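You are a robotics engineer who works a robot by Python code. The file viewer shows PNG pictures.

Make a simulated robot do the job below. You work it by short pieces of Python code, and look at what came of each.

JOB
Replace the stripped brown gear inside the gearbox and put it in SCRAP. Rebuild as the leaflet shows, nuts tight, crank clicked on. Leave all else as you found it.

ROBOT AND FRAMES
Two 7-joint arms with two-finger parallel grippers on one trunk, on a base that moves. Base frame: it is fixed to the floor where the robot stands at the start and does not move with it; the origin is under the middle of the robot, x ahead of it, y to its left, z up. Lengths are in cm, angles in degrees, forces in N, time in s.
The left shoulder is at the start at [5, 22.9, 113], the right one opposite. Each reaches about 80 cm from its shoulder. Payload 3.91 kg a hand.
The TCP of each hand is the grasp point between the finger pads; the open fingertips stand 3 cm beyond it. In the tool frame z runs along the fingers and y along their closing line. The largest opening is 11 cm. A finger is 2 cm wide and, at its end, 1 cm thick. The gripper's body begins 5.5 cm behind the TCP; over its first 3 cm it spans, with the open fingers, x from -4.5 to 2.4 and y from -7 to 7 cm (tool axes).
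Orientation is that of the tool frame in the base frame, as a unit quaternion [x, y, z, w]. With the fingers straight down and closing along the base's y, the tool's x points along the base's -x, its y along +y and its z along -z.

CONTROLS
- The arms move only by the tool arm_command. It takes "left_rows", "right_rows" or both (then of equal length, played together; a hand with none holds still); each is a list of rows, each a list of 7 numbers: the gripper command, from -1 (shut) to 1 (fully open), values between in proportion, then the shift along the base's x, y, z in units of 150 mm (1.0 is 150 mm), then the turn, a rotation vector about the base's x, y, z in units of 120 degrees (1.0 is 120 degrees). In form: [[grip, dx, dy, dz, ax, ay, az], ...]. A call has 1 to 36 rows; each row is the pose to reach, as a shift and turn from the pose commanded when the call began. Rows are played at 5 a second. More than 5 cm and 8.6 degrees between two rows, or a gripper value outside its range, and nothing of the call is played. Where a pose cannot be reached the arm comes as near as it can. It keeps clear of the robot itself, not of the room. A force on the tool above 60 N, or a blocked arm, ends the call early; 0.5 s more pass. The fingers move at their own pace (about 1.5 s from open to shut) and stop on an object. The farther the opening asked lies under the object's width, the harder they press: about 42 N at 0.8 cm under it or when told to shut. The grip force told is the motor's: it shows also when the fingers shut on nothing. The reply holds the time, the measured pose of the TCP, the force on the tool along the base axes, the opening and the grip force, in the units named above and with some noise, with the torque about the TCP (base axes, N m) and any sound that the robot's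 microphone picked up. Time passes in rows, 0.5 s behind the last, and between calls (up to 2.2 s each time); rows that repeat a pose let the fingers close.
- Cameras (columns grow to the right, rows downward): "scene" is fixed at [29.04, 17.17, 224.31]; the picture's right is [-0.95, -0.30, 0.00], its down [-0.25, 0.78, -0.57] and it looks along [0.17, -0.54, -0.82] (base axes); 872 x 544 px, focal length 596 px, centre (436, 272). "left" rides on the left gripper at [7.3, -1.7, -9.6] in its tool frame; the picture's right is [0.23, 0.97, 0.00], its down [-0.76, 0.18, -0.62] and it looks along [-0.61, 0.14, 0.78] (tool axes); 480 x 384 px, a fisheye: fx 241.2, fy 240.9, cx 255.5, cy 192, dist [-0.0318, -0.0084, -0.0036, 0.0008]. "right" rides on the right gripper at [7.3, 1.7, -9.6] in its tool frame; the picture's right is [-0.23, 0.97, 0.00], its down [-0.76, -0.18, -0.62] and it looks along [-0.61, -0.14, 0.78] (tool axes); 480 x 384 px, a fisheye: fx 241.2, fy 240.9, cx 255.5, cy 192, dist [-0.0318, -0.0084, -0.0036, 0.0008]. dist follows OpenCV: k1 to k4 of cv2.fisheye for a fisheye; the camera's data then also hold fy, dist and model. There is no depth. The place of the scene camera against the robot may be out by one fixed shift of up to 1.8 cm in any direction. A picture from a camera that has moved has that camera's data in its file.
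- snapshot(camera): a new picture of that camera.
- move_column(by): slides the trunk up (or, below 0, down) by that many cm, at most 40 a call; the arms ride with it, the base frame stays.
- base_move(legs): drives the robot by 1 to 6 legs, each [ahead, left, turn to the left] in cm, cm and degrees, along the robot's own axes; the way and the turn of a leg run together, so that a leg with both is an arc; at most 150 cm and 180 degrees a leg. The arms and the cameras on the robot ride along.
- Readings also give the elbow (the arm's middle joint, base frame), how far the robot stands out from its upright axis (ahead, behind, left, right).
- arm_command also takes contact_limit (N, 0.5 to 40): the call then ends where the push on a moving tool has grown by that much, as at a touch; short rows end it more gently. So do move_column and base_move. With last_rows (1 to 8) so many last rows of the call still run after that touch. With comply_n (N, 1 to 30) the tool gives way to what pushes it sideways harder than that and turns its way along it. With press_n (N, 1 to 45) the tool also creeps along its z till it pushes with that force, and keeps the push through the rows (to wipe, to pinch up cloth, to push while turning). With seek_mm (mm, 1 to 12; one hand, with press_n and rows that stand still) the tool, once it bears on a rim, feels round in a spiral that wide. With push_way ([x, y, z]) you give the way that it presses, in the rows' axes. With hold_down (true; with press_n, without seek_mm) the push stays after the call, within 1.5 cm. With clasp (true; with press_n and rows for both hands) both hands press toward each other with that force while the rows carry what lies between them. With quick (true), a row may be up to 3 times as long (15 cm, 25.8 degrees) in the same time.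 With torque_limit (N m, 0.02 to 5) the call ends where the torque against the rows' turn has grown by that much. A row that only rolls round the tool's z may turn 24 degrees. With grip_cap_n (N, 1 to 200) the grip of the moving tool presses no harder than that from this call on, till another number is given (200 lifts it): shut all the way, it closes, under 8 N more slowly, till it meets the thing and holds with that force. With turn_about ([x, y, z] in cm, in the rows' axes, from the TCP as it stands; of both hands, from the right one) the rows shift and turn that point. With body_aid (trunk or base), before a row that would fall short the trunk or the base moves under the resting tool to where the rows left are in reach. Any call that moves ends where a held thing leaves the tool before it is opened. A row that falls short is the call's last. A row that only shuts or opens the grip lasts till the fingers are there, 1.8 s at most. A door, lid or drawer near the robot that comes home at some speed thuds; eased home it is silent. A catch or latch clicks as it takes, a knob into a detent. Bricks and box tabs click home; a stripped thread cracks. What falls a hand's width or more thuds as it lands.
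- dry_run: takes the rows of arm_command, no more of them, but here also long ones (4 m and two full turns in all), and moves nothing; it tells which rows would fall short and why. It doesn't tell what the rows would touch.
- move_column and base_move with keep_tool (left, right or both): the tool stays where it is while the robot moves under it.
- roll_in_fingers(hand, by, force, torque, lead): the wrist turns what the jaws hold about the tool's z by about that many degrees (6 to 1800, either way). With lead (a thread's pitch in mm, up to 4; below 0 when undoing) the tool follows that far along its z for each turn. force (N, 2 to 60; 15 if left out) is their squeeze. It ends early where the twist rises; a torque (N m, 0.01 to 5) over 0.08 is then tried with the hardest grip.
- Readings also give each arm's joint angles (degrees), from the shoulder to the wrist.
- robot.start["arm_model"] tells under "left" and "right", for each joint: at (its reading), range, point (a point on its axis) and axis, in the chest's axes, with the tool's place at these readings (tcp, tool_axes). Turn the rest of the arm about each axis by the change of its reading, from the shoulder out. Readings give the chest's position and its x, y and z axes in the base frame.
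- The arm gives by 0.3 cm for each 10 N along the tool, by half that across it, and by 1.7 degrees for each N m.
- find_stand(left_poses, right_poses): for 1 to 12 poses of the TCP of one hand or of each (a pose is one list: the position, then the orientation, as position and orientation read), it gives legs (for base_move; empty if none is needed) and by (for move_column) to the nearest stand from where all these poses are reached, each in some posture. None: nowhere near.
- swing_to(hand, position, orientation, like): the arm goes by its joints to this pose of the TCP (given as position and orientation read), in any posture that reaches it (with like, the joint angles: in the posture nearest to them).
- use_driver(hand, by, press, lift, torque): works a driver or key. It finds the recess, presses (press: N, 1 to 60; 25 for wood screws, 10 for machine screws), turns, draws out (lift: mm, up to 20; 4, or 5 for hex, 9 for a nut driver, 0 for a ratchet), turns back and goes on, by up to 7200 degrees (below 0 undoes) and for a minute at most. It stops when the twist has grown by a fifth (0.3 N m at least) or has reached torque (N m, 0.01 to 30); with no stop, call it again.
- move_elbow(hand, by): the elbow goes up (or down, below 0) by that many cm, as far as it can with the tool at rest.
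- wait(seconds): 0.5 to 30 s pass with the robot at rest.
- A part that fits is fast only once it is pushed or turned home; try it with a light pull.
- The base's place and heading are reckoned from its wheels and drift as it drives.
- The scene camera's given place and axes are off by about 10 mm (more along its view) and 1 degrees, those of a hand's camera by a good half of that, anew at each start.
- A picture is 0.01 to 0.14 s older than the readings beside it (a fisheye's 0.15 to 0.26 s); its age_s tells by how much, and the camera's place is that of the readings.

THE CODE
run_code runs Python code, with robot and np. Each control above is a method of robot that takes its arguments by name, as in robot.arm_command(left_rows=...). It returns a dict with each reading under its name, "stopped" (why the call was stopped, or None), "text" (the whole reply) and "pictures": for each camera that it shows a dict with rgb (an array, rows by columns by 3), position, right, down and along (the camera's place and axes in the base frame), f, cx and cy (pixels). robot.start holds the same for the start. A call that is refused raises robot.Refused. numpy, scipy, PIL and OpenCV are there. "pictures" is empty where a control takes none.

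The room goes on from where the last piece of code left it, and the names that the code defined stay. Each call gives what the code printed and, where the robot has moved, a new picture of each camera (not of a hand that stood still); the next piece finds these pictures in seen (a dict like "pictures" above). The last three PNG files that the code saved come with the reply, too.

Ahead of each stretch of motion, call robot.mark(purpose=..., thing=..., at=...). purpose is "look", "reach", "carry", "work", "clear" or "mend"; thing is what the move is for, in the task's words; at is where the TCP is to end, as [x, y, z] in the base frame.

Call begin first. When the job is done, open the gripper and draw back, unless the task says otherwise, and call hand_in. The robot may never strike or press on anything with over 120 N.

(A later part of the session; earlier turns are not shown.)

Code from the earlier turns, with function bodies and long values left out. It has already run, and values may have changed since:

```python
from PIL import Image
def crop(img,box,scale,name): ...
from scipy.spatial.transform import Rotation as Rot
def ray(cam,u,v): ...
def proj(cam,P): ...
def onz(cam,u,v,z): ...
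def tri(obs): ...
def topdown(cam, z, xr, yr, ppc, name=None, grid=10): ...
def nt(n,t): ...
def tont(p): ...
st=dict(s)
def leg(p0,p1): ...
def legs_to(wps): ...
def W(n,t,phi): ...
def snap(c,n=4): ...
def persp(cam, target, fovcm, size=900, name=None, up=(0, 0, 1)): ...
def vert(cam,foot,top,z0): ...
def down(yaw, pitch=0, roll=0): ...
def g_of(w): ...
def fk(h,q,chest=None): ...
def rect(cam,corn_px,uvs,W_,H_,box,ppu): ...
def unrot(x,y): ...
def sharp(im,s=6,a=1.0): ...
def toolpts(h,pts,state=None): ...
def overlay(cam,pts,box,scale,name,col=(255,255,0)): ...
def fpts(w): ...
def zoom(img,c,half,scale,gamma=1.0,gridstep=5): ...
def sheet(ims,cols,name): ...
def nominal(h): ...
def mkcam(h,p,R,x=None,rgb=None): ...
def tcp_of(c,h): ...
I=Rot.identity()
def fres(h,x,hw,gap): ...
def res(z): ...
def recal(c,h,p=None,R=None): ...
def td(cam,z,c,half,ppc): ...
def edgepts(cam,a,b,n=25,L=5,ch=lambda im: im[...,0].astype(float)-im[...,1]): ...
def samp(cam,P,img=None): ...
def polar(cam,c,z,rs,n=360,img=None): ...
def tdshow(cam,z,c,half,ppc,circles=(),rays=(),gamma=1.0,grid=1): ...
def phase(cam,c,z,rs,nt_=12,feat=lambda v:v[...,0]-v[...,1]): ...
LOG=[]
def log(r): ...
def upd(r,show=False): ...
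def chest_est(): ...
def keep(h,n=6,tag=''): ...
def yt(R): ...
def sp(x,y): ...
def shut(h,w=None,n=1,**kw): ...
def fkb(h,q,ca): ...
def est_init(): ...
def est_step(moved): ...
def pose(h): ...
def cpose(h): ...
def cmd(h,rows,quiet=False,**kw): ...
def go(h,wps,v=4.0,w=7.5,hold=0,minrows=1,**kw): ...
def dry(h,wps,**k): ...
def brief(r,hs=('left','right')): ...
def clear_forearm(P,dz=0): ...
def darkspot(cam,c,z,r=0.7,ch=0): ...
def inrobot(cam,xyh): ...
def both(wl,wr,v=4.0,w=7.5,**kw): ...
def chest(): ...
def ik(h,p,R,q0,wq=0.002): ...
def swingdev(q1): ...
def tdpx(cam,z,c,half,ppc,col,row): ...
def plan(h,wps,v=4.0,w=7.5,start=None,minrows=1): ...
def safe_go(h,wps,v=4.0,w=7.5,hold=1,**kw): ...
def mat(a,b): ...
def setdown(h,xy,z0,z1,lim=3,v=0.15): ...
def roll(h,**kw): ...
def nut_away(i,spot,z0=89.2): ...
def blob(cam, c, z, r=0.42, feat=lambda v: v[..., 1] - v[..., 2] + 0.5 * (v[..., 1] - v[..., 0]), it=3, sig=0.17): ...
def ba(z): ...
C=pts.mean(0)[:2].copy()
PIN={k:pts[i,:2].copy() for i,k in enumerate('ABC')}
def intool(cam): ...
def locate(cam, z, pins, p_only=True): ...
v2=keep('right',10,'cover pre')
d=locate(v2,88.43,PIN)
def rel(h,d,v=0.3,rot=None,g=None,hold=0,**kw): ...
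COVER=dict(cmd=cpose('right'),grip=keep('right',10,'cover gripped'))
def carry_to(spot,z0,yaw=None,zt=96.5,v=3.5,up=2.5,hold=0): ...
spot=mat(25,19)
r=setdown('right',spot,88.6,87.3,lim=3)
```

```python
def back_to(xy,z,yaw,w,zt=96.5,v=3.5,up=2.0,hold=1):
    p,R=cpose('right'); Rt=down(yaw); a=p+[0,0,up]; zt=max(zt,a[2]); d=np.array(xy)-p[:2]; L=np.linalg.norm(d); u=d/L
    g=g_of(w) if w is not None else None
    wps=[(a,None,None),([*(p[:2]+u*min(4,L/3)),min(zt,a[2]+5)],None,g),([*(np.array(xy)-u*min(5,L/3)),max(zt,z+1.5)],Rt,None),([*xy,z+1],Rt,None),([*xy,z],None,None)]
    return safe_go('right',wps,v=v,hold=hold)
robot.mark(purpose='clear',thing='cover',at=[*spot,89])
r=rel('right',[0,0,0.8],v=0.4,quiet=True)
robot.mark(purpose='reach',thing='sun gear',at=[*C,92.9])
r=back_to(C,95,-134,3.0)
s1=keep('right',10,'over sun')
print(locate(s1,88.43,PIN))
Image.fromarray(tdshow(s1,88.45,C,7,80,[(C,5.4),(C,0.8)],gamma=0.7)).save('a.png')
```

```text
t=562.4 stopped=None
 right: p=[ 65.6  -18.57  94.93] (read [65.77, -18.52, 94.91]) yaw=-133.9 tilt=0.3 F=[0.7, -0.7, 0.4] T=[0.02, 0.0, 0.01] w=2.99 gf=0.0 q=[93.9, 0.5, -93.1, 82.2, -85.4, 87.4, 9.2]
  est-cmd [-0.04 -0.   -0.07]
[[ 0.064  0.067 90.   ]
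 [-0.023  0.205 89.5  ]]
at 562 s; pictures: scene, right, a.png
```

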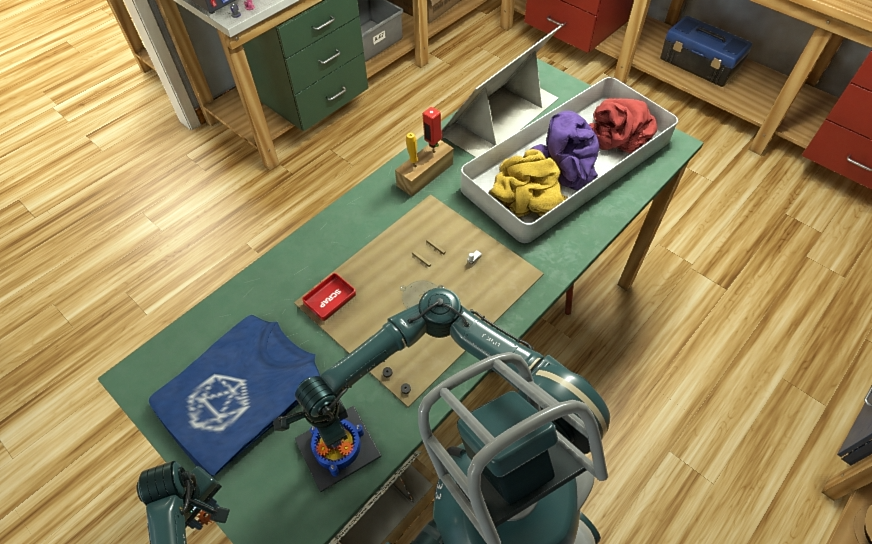

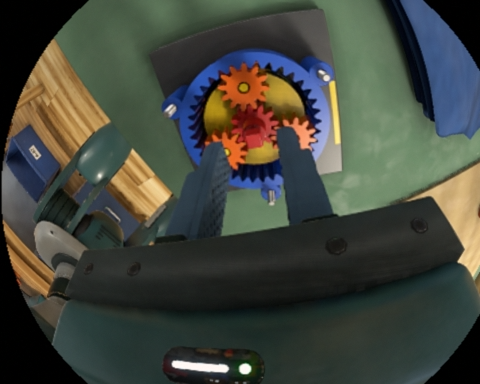

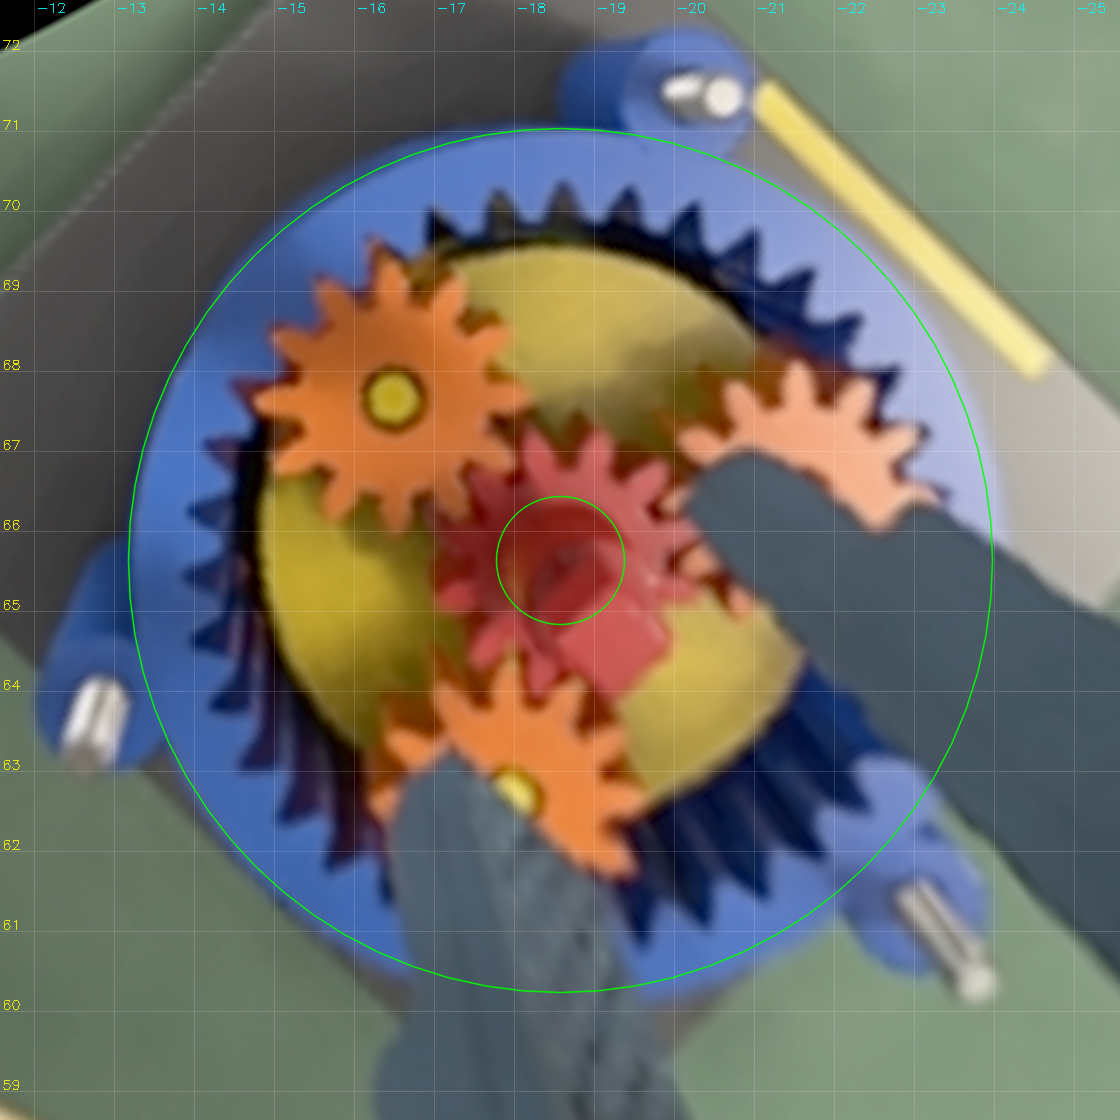

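```python
robot.mark(purpose='reach',thing='sun gear',at=[*C,93.0])
r=rel('right',[-0.02,-0.05,-1.93],v=1.0,g=g_of(2.2),contact_limit=5)
r=shut('right',None,2,grip_cap_n=22)
SUN=dict(cmd=cpose('right'),grip=keep('right',10,'sun gripped'))
print(locate(SUN['grip'],88.43,PIN))
spot=mat(16.5,10)
robot.mark(purpose='carry',thing='sun gear',at=[*spot,90.3])
r=rel('right',[0,0,1.6],v=0.4,contact_limit=6,hold=1)
SUN['up']=keep('right',10,'sun lifted'); SUN['upcmd']=cpose('right')
Image.fromarray(np.hstack([zoom(SUN['grip']['rgb'],(250,130),75,5,0.7,0),zoom(SUN['up']['rgb'],(250,130),75,5,0.7,0)])).save('a.png')
```

```text
t=563.6 stopped=None
 right: p=[ 65.67 -18.65  93.05] (read [65.72, -18.63, 93.01]) yaw=-133.8 tilt=0.3 F=[-0.3, 0.3, 0.4] T=[-0.02, 0.0, -0.01] w=2.2 gf=0.1 q=[92.2, 0.5, -94.5, 82.1, -86.9, 85.7, 9.0]
  est-cmd [ 0.05 -0.03 -0.02]
t=564.7 stopped=None
 right: p=[ 65.62 -18.56  92.99] (read [65.71, -18.69, 92.93]) yaw=-133.9 tilt=0.4 F=[0.7, -0.3, 0.0] T=[0.02, 0.03, 0.01] w=0.91 gf=22.5 q=[92.1, 0.4, -94.5, 82.1, -86.9, 85.7, 9.2]
  * right_mean force: [-0.08, 0.17, 0.29]
  est-cmd [-0.01  0.07 -0.08]
[[ 0.035 -0.052 66.   ]
 [ 0.044 -0.041 73.   ]]
t=566.3 stopped=None
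 right: p=[ 65.62 -18.57  94.62] (read [65.73, -18.58, 94.62]) yaw=-133.9 tilt=0.3 F=[-0.7, -0.2, 0.2] T=[0.0, -0.04, 0.0] w=0.91 gf=23.1 q=[93.6, 0.5, -93.3, 82.2, -85.7, 87.1, 9.2]
  est-cmd [ 0.    0.05 -0.05]
at 566 s; pictures: scene, right, a.png
```

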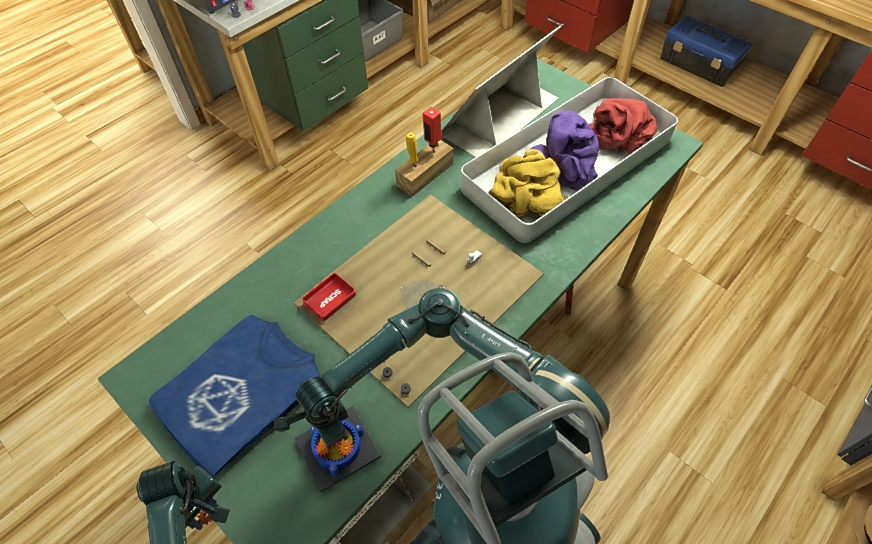

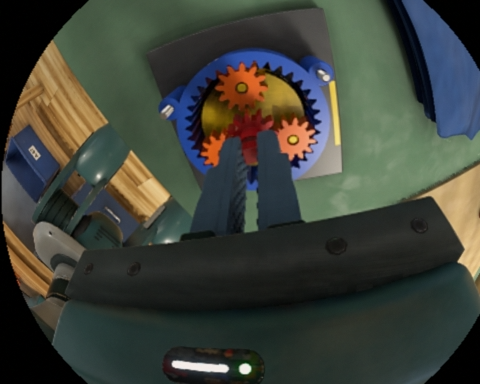

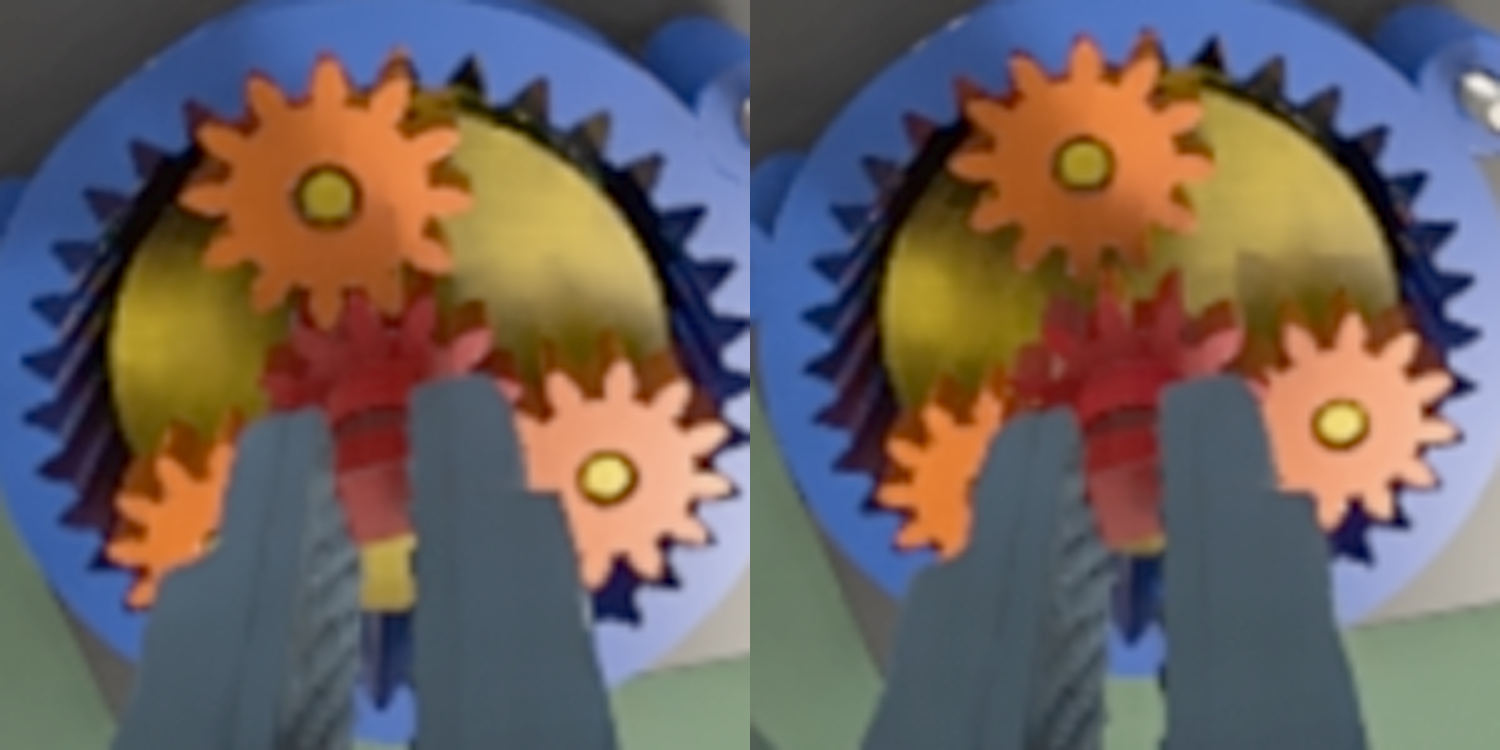

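```python
def putdown(D,spot,z0,z1,w,name,lim=3):
    r=setdown('right',spot,z0,z1,lim=lim); assert r['stopped'] and 'changed by as much' in r['stopped']
    D['down']=keep('right',8,name+' down'); D['rest']=pose('right'); D['spot']=spot
    robot.mark(purpose='clear',thing=name,at=[*spot,z0+3])
    shut('right',w,1,quiet=True); D['rel']=keep('right',8,name+' released')
    print('width',st['right_width'])
def side(a,b,c=(250,140),half=75,scale=5,name='a.png',gam=0.7): Image.fromarray(np.hstack([zoom(a['rgb'],c,half,scale,gam,0),zoom(b['rgb'],c,half,scale,gam,0)])).save(name)
r=carry_to(spot,91.1,zt=98,up=2.5)
putdown(SUN,spot,91.1,89.6,2.6,'sun gear')
side(SUN['down'],SUN['rel'],half=45,scale=6)
robot.mark(purpose='reach',thing='upper ring',at=[*C,90.7])
r=back_to(C,92.6,-134,11,up=2.0)
g1=keep('right',10,'over ring 2')
d=locate(g1,88.43,PIN); print(d,'true hand',g1['p'][:2]+d[:,:2].mean(0))
Image.fromarray(tdshow(g1,88.45,C,7,75,[(C,5.4),(C,0.3)],gamma=0.7)).save('b.png')
```

```text
t=569.5 stopped=None
 right: p=[ 53.73 -51.7   90.95] (read [53.79, -51.63, 91.03]) yaw=-133.9 tilt=0.1 F=[-0.2, -0.4, -1.0] T=[0.0, -0.02, 0.01] w=0.91 gf=22.9 q=[88.9, 55.1, -94.6, 101.9, -91.8, 84.7, -25.4]
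  est-cmd [-0.08 -0.03 -0.15]
t=571.9 stopped=stopped in row 9 (right hand): the force on the tool changed by as much as was asked; the commanded pose now lies on the row's line, as far along as the tool got
 right: p=[ 53.8  -51.58  90.13] (read [53.78, -51.57, 90.11]) yaw=-133.9 tilt=0.0 F=[0.4, 0.1, -0.2] T=[0.02, 0.01, -0.03] w=0.91 gf=22.4 q=[88.0, 54.8, -94.9, 101.7, -92.5, 83.8, -25.2]
width 2.61
t=575.7 stopped=None
 right: p=[ 65.62 -18.67  92.64] (read [65.67, -18.62, 92.66]) yaw=-134.0 tilt=0.3 F=[-0.2, 0.4, -0.4] T=[-0.05, 0.02, -0.03] w=11.03 gf=0.1 q=[89.2, 0.7, -92.6, 82.3, -90.3, 87.1, 9.4]
  est-cmd [-0.02 -0.1   0.04]
[[  0.007  -0.028 116.   ]
 [  0.002  -0.02   71.   ]
 [  0.008  -0.021 113.   ]] true hand [ 65.627 -18.695]
at 576 s; pictures: scene, right, a.png, b.png
```

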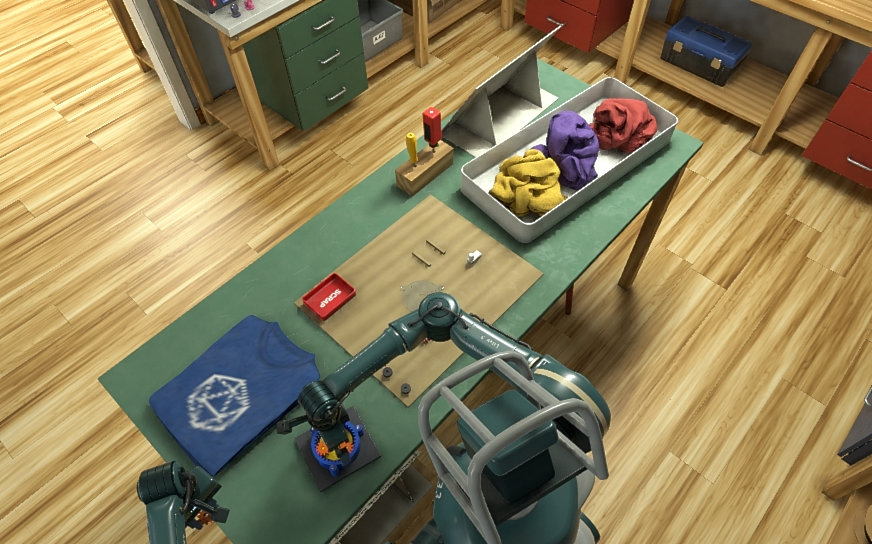

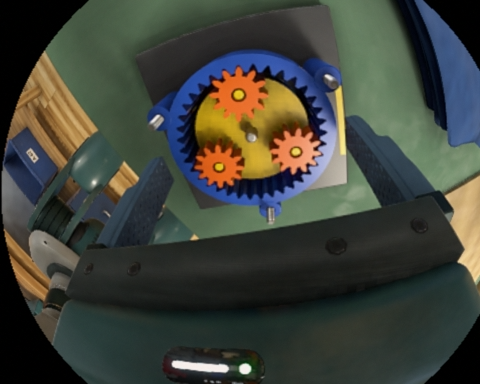

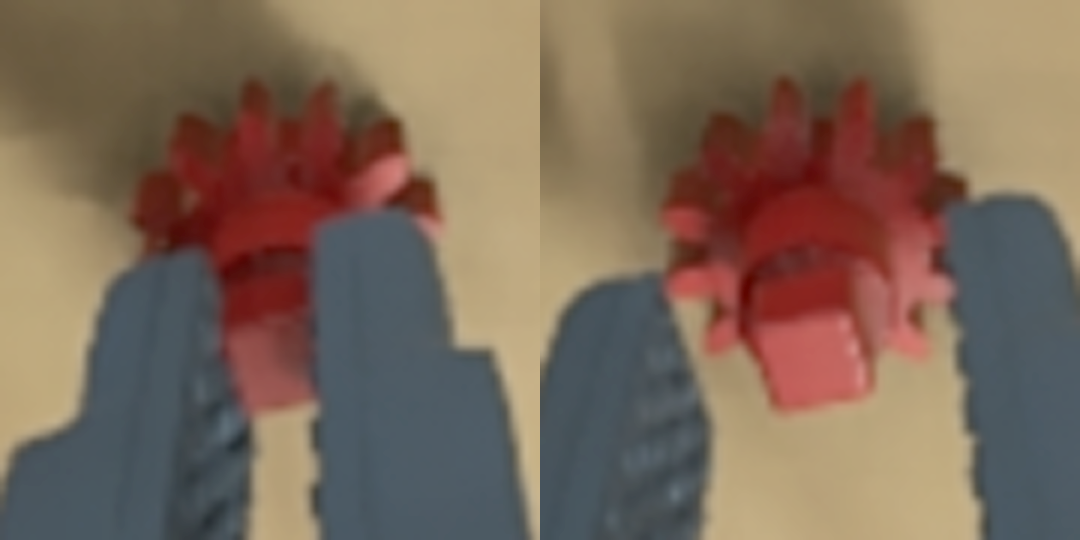

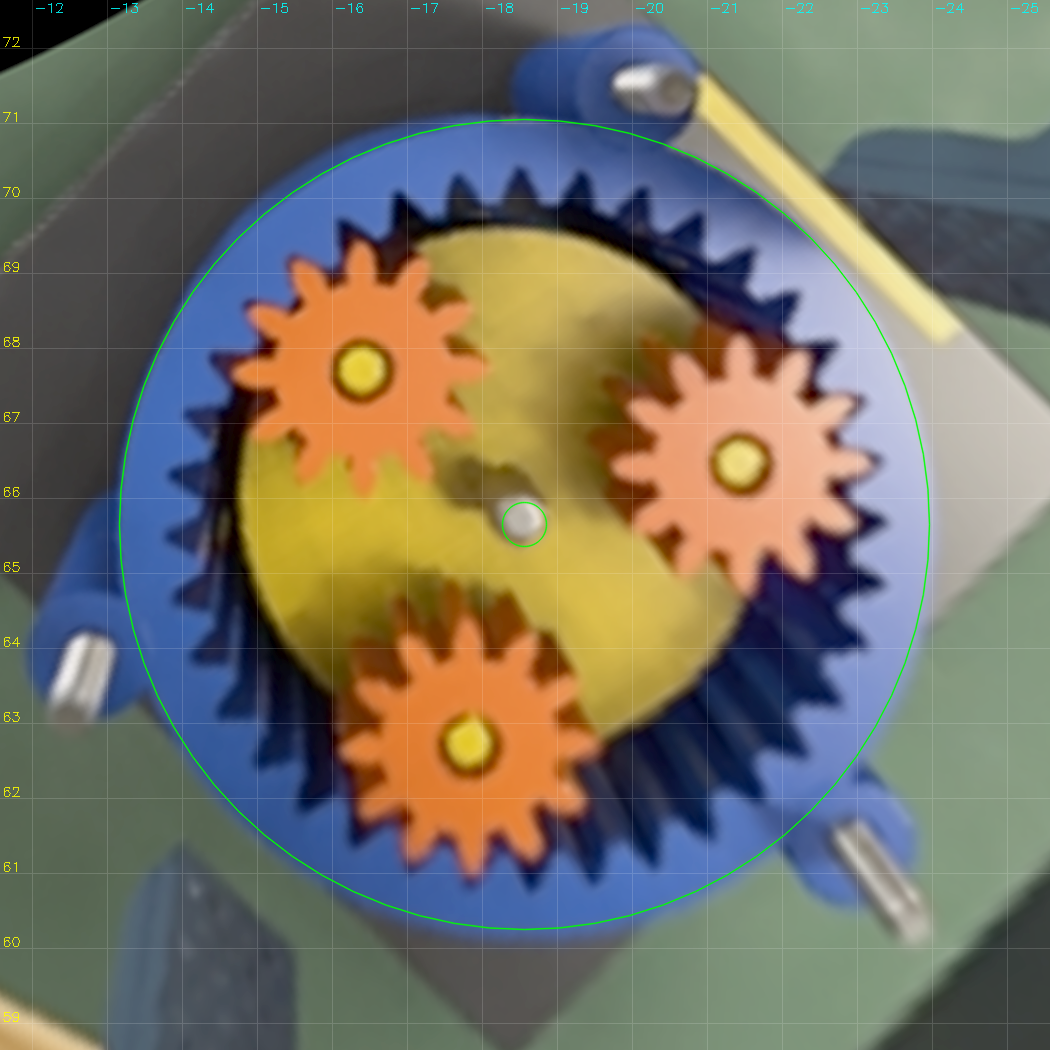

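```python
robot.mark(purpose='reach',thing='upper ring',at=[*C,90.6])
r=rel('right',[0.015,0.115,-0.8],v=0.5,hold=1)
g2=keep('right',6,'ring2 pre'); d=locate(g2,88.43,PIN); print(d,'true hand',g2['p'][:2]+d[:,:2].mean(0))
e=C-(g2['p'][:2]+d[:,:2].mean(0)); assert np.abs(e).max()<0.15
r=rel('right',[*e,-1.25],v=0.3,contact_limit=4); assert not r['stopped']
r=shut('right',None,2,grip_cap_n=22)
RING2=dict(cmd=cpose('right'),grip=keep('right',10,'ring2 gripped'))
d=locate(RING2['grip'],88.43,PIN); print(d,'true hand',RING2['grip']['p'][:2]+d[:,:2].mean(0))
spot=mat(36.5,6.5)
robot.mark(purpose='carry',thing='upper ring',at=[*spot,88.4])
r=rel('right',[0,0,3.6],v=0.45,contact_limit=6,hold=1)
RING2['up']=keep('right',10,'ring2 lifted'); RING2['upcmd']=cpose('right')
side(RING2['grip'],RING2['up'],half=115,scale=3.3)
```

```text
t=576.6 stopped=None
 right: p=[ 65.56 -18.47  91.86] (read [65.6, -18.58, 91.89]) yaw=-134.0 tilt=0.4 F=[0.6, -0.4, 0.5] T=[-0.02, 0.0, 0.05] w=11.03 gf=0.1 q=[88.5, 0.5, -93.2, 82.3, -90.9, 86.3, 9.6]
  est-cmd [-0.1  -0.02  0.06]
[[  0.04   -0.019 120.5  ]
 [  0.035  -0.029  67.5  ]
 [  0.042  -0.01  104.   ]] true hand [ 65.598 -18.494]
t=578.2 stopped=None
 right: p=[ 65.65 -18.71  90.53] (read [65.64, -18.74, 90.5]) yaw=-134.1 tilt=0.3 F=[-0.1, -0.8, -0.2] T=[0.02, 0.03, 0.0] w=11.03 gf=0.0 q=[87.3, 0.6, -94.2, 81.9, -92.0, 85.2, 9.3]
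  est-cmd [-0.05 -0.18 -0.02]
t=579.2 stopped=None
 right: p=[ 65.61 -18.68  90.53] (read [65.64, -18.73, 90.49]) yaw=-134.0 tilt=0.3 F=[-0.4, 0.0, -0.2] T=[0.01, 0.03, 0.01] w=10.76 gf=21.3 q=[87.3, 0.6, -94.2, 82.0, -92.0, 85.2, 9.3]
  * right_mean force: [0.19, -0.23, 0.24]
  est-cmd [-0.09 -0.14 -0.02]
[[  0.038   0.051 121.5  ]
 [  0.051   0.059  78.125]
 [  0.041   0.055 107.5  ]] true hand [ 65.652 -18.624]
t=581.7 stopped=None
 right: p=[ 65.64 -18.61  94.21] (read [65.73, -18.66, 94.11]) yaw=-134.0 tilt=0.3 F=[0.9, -0.8, -0.3] T=[-0.01, 0.02, 0.01] w=10.76 gf=21.0 q=[90.6, 0.7, -91.4, 82.4, -89.1, 88.4, 9.4]
  est-cmd [-0.06 -0.08  0.06]
at 582 s; pictures: scene, right, a.png
```

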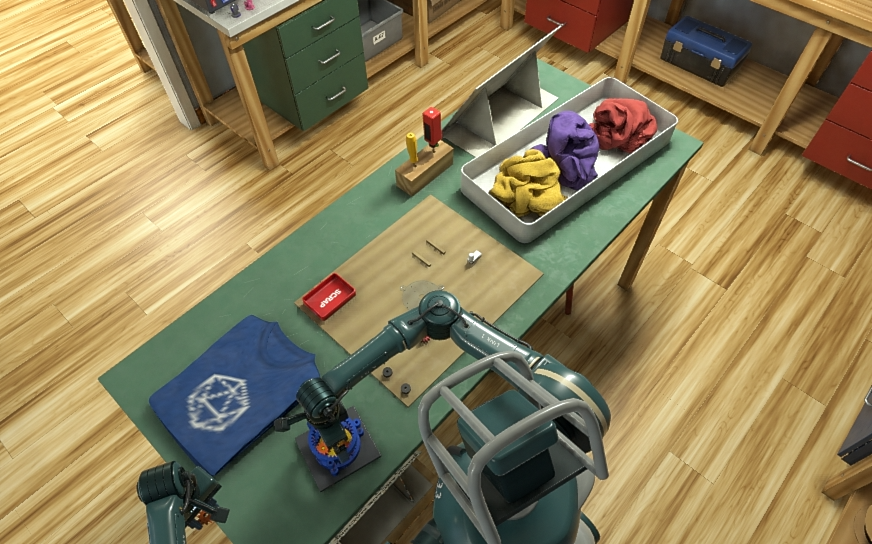

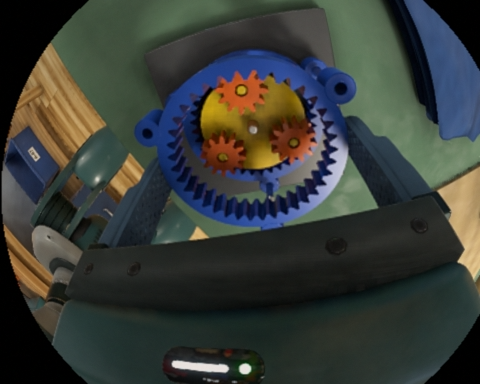

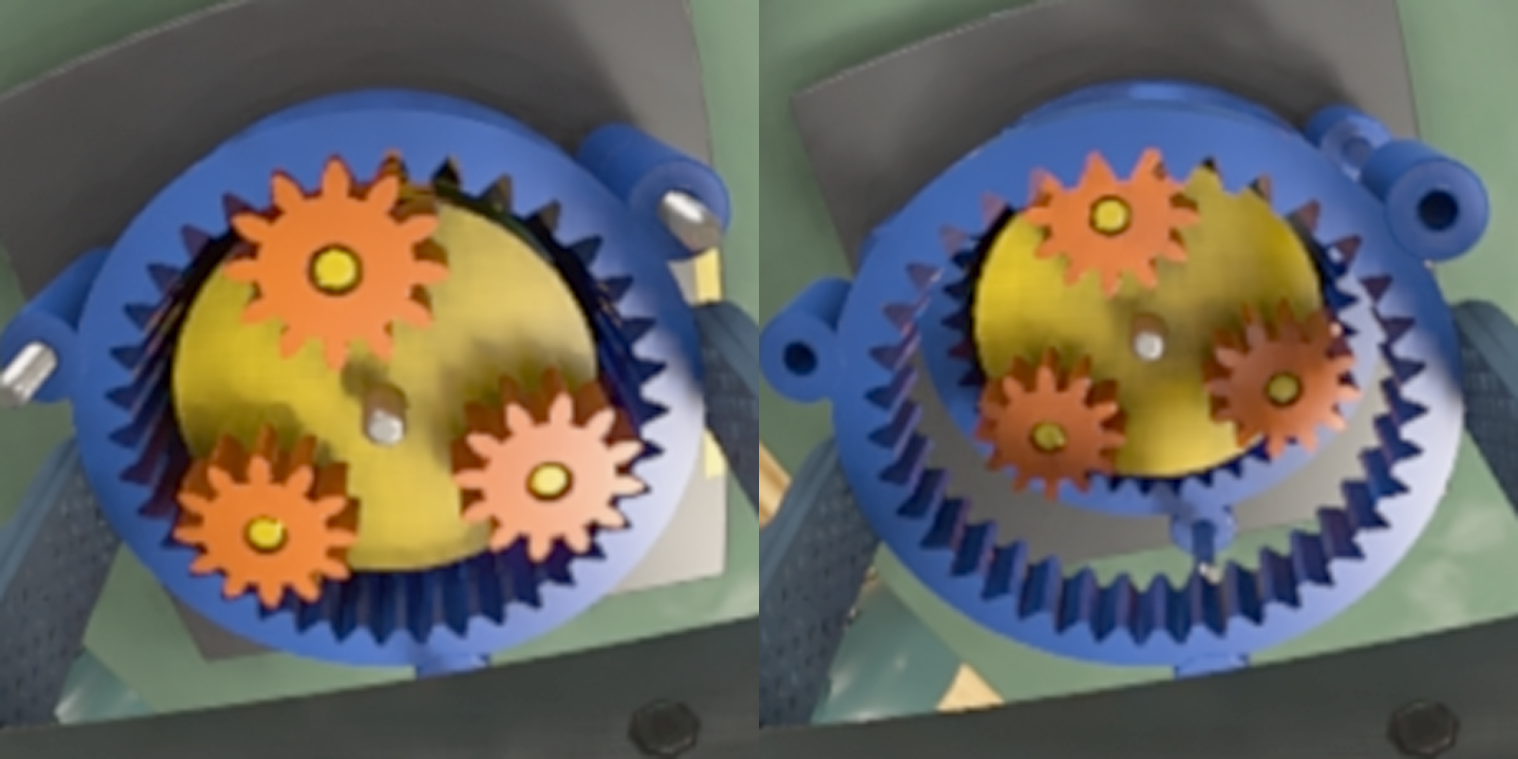

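```python
r=carry_to(spot,89.2,zt=96.5,up=1.2,v=3.2)
putdown(RING2,spot,89.2,87.8,11,'upper ring')
side(RING2['down'],RING2['rel'],half=115,scale=2.6)
r=rel('right',[0,0,1.4],v=0.5,quiet=True)
robot.mark(purpose='reach',thing='planet gear',at=[*PIN['A'],91.0])
r=back_to(PIN['A'],93.3,-134,4.4,up=1.5)
a1=keep('right',10,'over A')
d=locate(a1,88.43,PIN); print(d,'true hand',a1['p'][:2]+d[:,:2].mean(0))
Image.fromarray(tdshow(a1,88.43,C,7,70,[(PIN[k],1.75) for k in PIN],[(PIN['A'],1+30*k,1,2) for k in range(12)],gamma=0.7)).save('b.png')
```

```text
t=586.4 stopped=None
 right: p=[ 41.15 -67.81  89.32] (read [41.16, -67.85, 89.26]) yaw=-134.0 tilt=0.3 F=[0.2, 0.1, -0.3] T=[-0.02, 0.0, 0.01] w=10.76 gf=20.9 q=[81.9, 78.6, -90.6, 94.0, -91.9, 81.6, -56.7]
  est-cmd [-0.12 -0.18  0.12]
t=589.0 stopped=stopped in row 11 (right hand): the force on the tool changed by as much as was asked; the commanded pose now lies on the row's line, as far along as the tool got
 right: p=[ 41.23 -67.73  88.23] (read [41.22, -67.8, 88.14]) yaw=-134.0 tilt=0.3 F=[0.1, 0.2, -0.4] T=[0.0, 0.0, 0.01] w=10.76 gf=20.8 q=[80.6, 78.2, -91.0, 93.7, -92.3, 79.9, -56.5]
width 11.0
t=595.3 stopped=None
 right: p=[ 67.77 -16.44  93.19] (read [67.88, -16.4, 93.17]) yaw=-133.9 tilt=0.2 F=[-0.4, 0.0, 0.4] T=[0.0, 0.03, 0.04] w=4.36 gf=0.1 q=[86.7, -5.6, -89.6, 73.4, -93.3, 90.0, 6.7]
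  est-cmd [ 0.05 -0.02 -0.11]
[[-0.017 -0.018 99.   ]
 [ 0.163 -0.125 52.5  ]
 [-0.004  0.008 94.625]] true hand [ 67.817 -16.481]
at 595 s; pictures: scene, right, a.png, b.png
```

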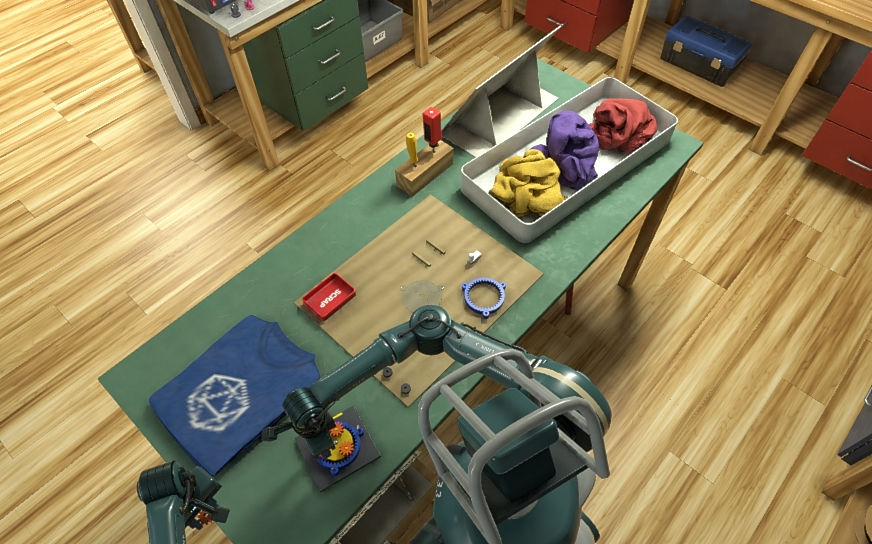

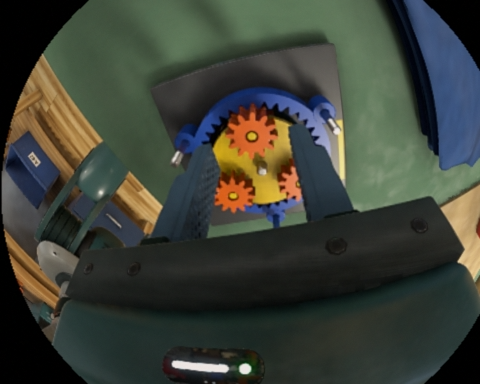

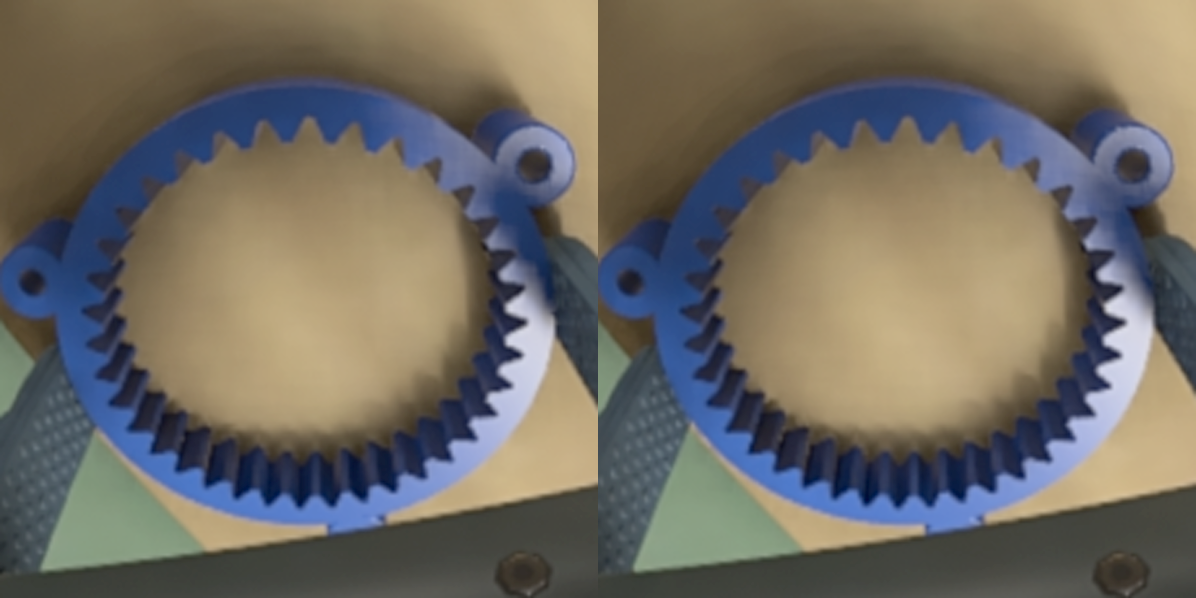

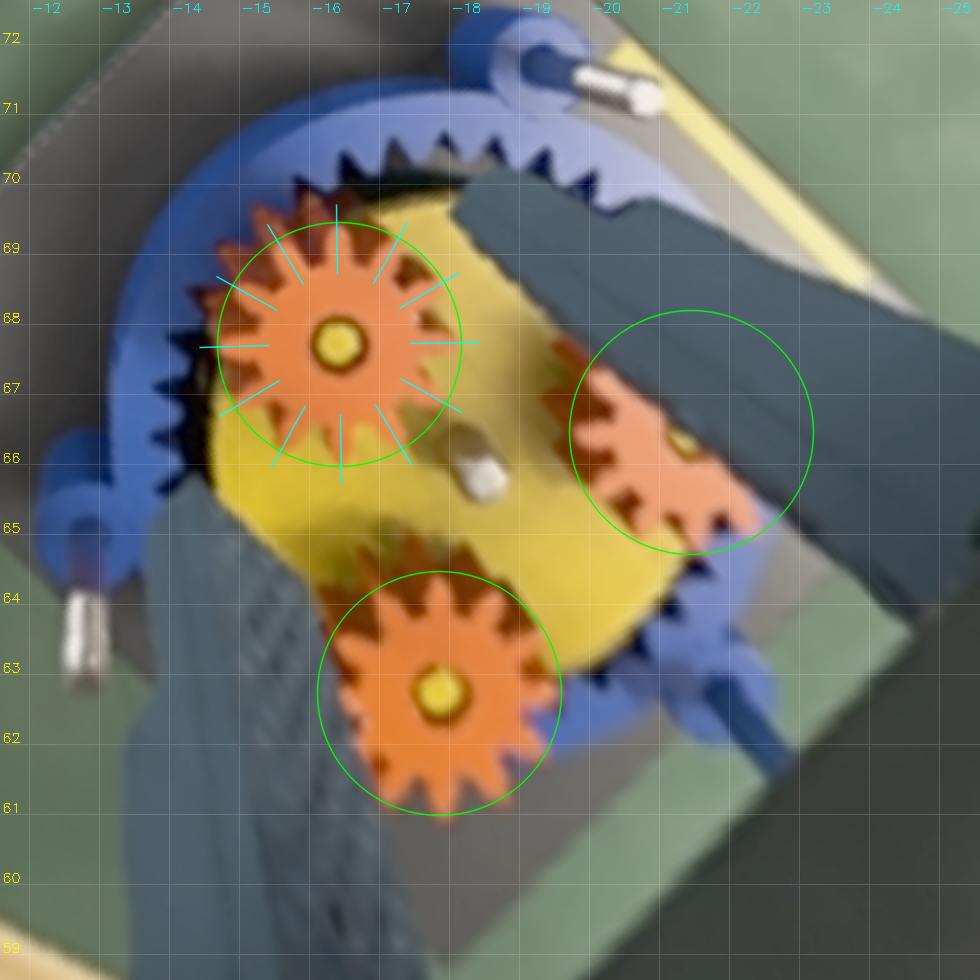

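```python
PLN={}
def pick_planet(k,cam,z=91.03,pinz=88.43):
    P,con=blob(cam,PIN[k],pinz); e=P[:2]-cam['p'][:2]; print('pin',P,con,'offset',e); assert np.abs(e).max()<0.3 and con>40
    robot.mark(purpose='reach',thing='planet gear',at=[*P[:2],z])
    r=rel('right',[*e,z-cam['p'][2]],v=0.9,g=g_of(4.0),contact_limit=4,quiet=True); assert not r['stopped']
    r=shut('right',None,2,grip_cap_n=20); assert 3.1<r['right_width']<3.5
    D=PLN[k]=dict(cmd=cpose('right'),grip=keep('right',8,'planet gripped'))
    return D
def away_planet(D,spot,z0=89.1):
    robot.mark(purpose='carry',thing='planet gear',at=[*spot,88.25])
    r=rel('right',[0,0,1.3],v=0.45,contact_limit=5,hold=1,quiet=True); assert not r['stopped']
    D['up']=keep('right',8,'planet lifted')
    r=carry_to(spot,z0,zt=95.5,up=2.0); assert r['right_grasp_force']>10 and r['right_width']>3.1
    putdown(D,spot,z0,87.6,4.4,'planet gear')
D=pick_planet('A',a1); away_planet(D,mat(9.8,17))
robot.mark(purpose='reach',thing='planet gear',at=[*PIN['B'],91.0])
r=back_to(PIN['B'],93.3,-74,4.4,zt=95.5,up=2.0)
a2=keep('right',10,'over B')
Image.fromarray(np.hstack([zoom(D[k]['rgb'],(252,150),45,4,0.7,0) for k in ('grip','up','down','rel')])).save('a.png')
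print(locate(a2,88.43,PIN))
Image.fromarray(tdshow(a2,88.43,C,6,60,[(PIN[k],1.75) for k in PIN],[(PIN['B'],1+30*k,1,2) for k in range(12)],gamma=0.7)).save('b.png')
```

```text
pin [ 67.733 -16.4    88.43 ] 99.0 offset [-0.036  0.036]
t=597.7 stopped=None
 right: p=[ 67.65 -16.41  90.96] (read [67.67, -16.37, 91.0]) yaw=-134.0 tilt=0.3 F=[-0.5, 0.3, 0.0] T=[0.01, -0.01, -0.02] w=3.24 gf=20.4 q=[84.7, -5.6, -91.3, 73.3, -94.8, 88.0, 6.8]
  * right_mean force: [0.01, 0.08, -0.16]
  est-cmd [-0.03 -0.02 -0.18]
t=602.1 stopped=None
 right: p=[ 63.13 -49.05  89.1 ] (read [62.97, -49.03, 89.05]) yaw=-133.9 tilt=0.2 F=[-0.8, -0.1, 0.8] T=[0.01, 0.03, 0.04] w=3.24 gf=20.4 q=[82.6, 36.5, -89.6, 81.0, -95.4, 85.3, -27.6]
  est-cmd [-0.01  0.02 -0.  ]
t=604.5 stopped=stopped in row 10 (right hand): the force on the tool changed by as much as was asked; the commanded pose now lies on the row's line, as far along as the tool got
 right: p=[ 63.12 -49.05  88.15] (read [63.17, -49.07, 88.06]) yaw=-133.9 tilt=0.3 F=[-0.5, -0.3, 0.2] T=[0.02, 0.03, -0.01] w=3.24 gf=20.4 q=[81.7, 36.3, -89.9, 80.6, -96.0, 84.4, -27.7]
width 4.44
t=608.3 stopped=None
 right: p=[ 66.51 -21.45  93.24] (read [66.56, -21.53, 93.23]) yaw=-74.3 tilt=0.2 F=[0.0, -0.1, -0.3] T=[-0.04, -0.02, -0.03] w=4.44 gf=0.0 q=[86.3, 3.5, -88.9, 81.1, -93.6, 90.4, -54.4]
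  est-cmd [ 0.05 -0.   -0.06]
[[  0.046   0.029  22.5  ]
 [  0.019  -0.165  73.5  ]
 [ -0.067  -0.017 106.5  ]]
at 608 s; pictures: scene, right, a.png, b.png
```

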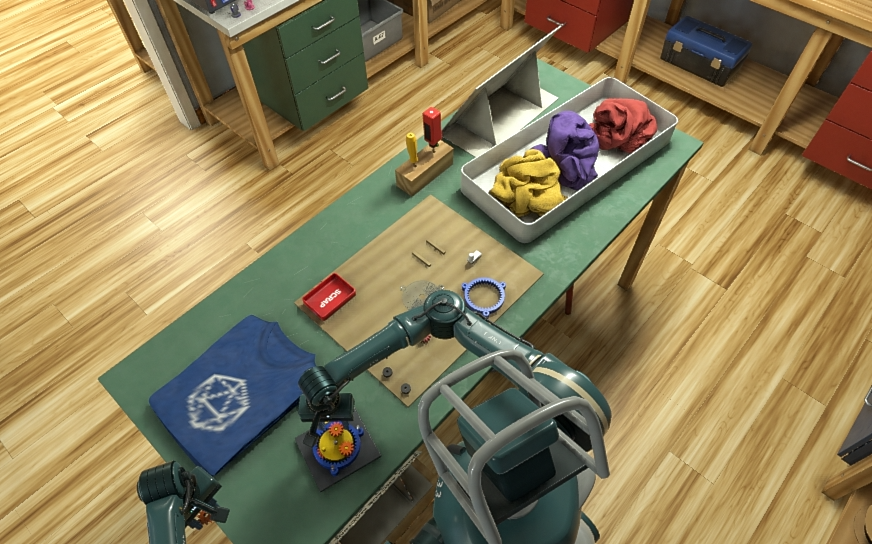

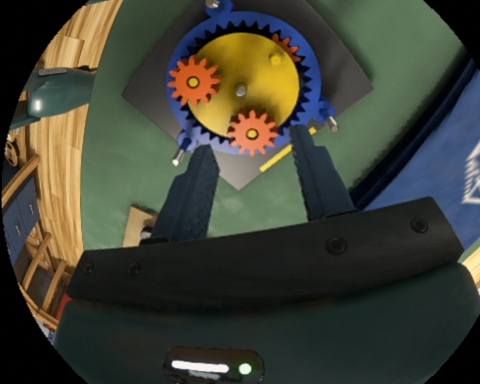

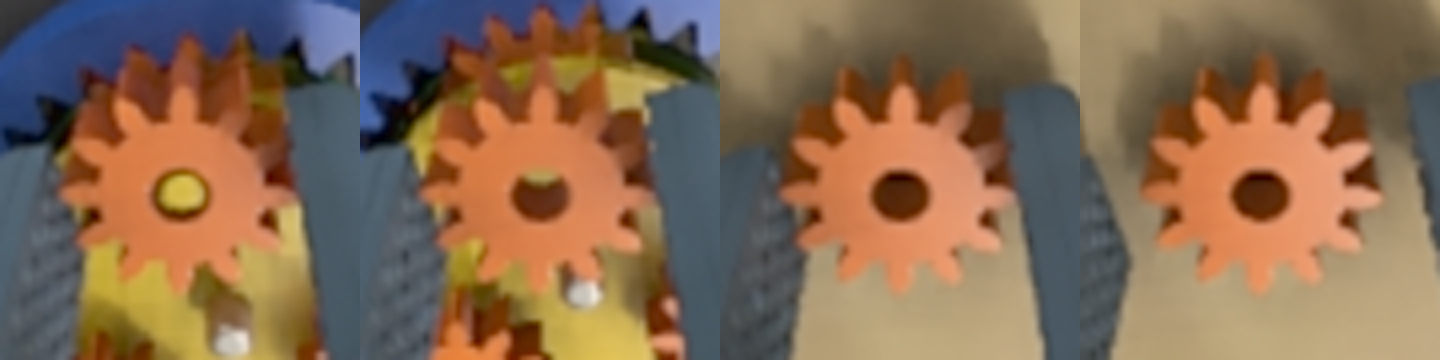

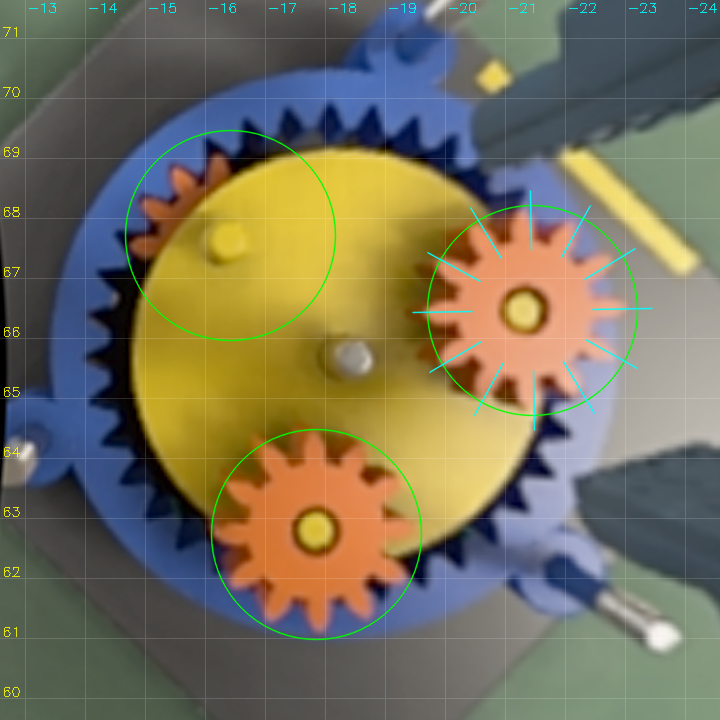

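```python
print(a2['raw']['age_s'],a2['raw']['position'],seen['right']['position'],np.abs(seen['right']['rgb'].astype(float)-a2['rgb']).mean())
def rest(sec=0.5,h='right'):
    r=robot.wait(seconds=sec); upd(r); est_step(h); return r
r=rest(); brief(r,('right',))
a3=keep('right',10,'over B again'); print(a3['raw']['position'],locate(a3,88.43,PIN))
for l in LOG[-8:]: print(l['t'],l['chest'],l['trunk'],l['left']['p'],l['left']['q'])
```

```text
0.201 [ 66.41 -14.1  102.9 ] [ 66.41 -14.1  102.9 ] 1.6743435329861112
t=608.8 stopped=None
 right: p=[ 66.49 -21.46  93.24] (read [66.55, -21.51, 93.25]) yaw=-74.3 tilt=0.3 F=[0.1, -0.6, 0.1] T=[-0.01, 0.01, -0.01] w=4.44 gf=0.0 q=[86.3, 3.6, -88.9, 81.2, -93.5, 90.3, -54.4]
  * right_mean force: [0.55, -0.01, 0.04]
[ 66.39 -14.09 102.93] [[  0.06    0.06   22.125]
 [  0.018  -0.018  72.   ]
 [  0.075   0.027 101.5  ]]
596.7 [ 24.02  -7.24 114.15] -35.9 [ 81.73   4.91 103.04] [ 121.2   62.2 -117.3   94.9  -75.8   89.5 -144.6]
597.7 [ 24.02  -7.24 114.15] -35.9 [ 81.73   4.91 103.04] [ 121.2   62.2 -117.3   94.9  -75.8   89.5 -144.6]
599.1 [ 24.02  -7.24 114.15] -35.9 [ 81.73   4.91 103.04] [ 121.2   62.2 -117.3   94.9  -75.8   89.5 -144.6]
602.1 [ 24.02  -7.24 114.15] -35.9 [ 81.73   4.91 103.03] [ 121.2   62.2 -117.3   94.9  -75.8   89.5 -144.6]
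604.5 [ 24.02  -7.24 114.14] -36.2 [ 81.72   4.91 103.03] [ 121.2   62.2 -117.3   94.9  -75.8   89.5 -144.6]
605.1 [ 24.02  -7.24 114.15] -36.2 [ 81.73   4.91 103.04] [ 121.2   62.2 -117.3   94.9  -75.8   89.5 -144.6]
608.3 [ 24.02  -7.26 114.15] -36.2 [ 81.73   4.88 103.04] [ 121.2   62.2 -117.3   94.9  -75.8   89.5 -144.6]
608.8 [ 24.02  -7.24 114.15] -36.2 [ 81.73   4.91 103.04] [ 121.2   62.2 -117.3   94.9  -75.8   89.5 -144.6]
at 609 s; pictures: scene
```

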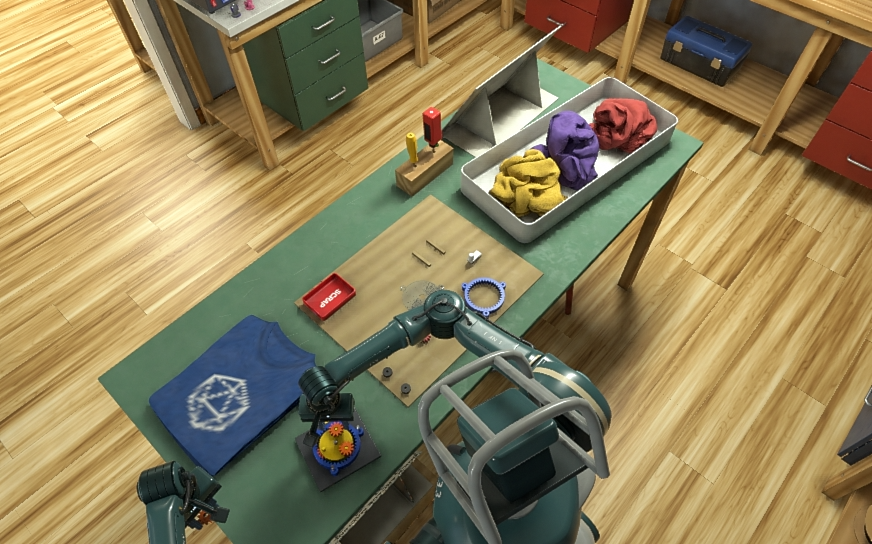

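```python
D=pick_planet('B',a3); away_planet(D,mat(9.8,10))
robot.mark(purpose='reach',thing='planet gear',at=[*PIN['C'],91.0])
r=back_to(PIN['C'],93.3,-14,4.4,zt=95.5,up=2.0,hold=3)
a4=keep('right',10,'over C')
Image.fromarray(np.hstack([zoom(D[k]['rgb'],(252,150),45,4,0.7,0) for k in ('grip','up','down','rel')])).save('a.png')
print(locate(a4,88.43,PIN))
Image.fromarray(tdshow(a4,88.43,C,6,60,[(PIN[k],1.75) for k in PIN],[(PIN['C'],1+30*k,1,2) for k in range(12)],gamma=0.7)).save('b.png')
```

```text
pin [ 66.449 -21.431  88.43 ] 72.0 offset [-0.037  0.025]
t=611.4 stopped=None
 right: p=[ 66.44 -21.44  91.05] (read [66.47, -21.58, 91.09]) yaw=-74.2 tilt=0.2 F=[-0.8, -0.1, -0.5] T=[-0.02, 0.0, 0.01] w=3.23 gf=20.0 q=[84.4, 3.5, -90.5, 80.9, -95.2, 88.4, -54.5]
  * right_mean force: [0.01, 0.02, 0.21]
  est-cmd [ 0.01 -0.02 -0.04]
t=615.3 stopped=None
 right: p=[ 56.99 -45.78  88.92] (read [57.11, -45.93, 88.91]) yaw=-74.2 tilt=0.2 F=[-0.3, 0.8, 1.3] T=[-0.01, 0.0, 0.02] w=3.23 gf=20.4 q=[81.0, 45.1, -89.4, 100.2, -97.1, 85.6, -76.7]
  est-cmd [ 0.01 -0.02 -0.18]
t=617.6 stopped=stopped in row 9 (right hand): the force on the tool changed by as much as was asked; the commanded pose now lies on the row's line, as far along as the tool got
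 right: p=[ 57.03 -45.82  88.21] (read [57.01, -45.81, 88.22]) yaw=-74.3 tilt=0.2 F=[0.1, 0.4, 0.3] T=[-0.01, 0.02, 0.0] w=3.23 gf=19.9 q=[80.4, 44.9, -90.4, 99.7, -97.8, 84.2, -76.7]
width 4.45
t=621.6 stopped=None
 right: p=[ 62.66 -17.76  93.3 ] (read [62.69, -17.93, 93.27]) yaw=-13.7 tilt=0.1 F=[-0.1, 0.3, 0.6] T=[0.03, -0.02, -0.01] w=4.45 gf=0.1 q=[85.6, 2.4, -89.2, 89.9, -94.3, 90.7, -105.1]
  * right_mean force: [0.06, -0.18, -0.08]
  est-cmd [-0.08  0.09  0.  ]
[[ 0.062 -0.069 52.   ]
 [-0.001 -0.017 53.5  ]]
at 622 s; pictures: scene, right, a.png, b.png
```

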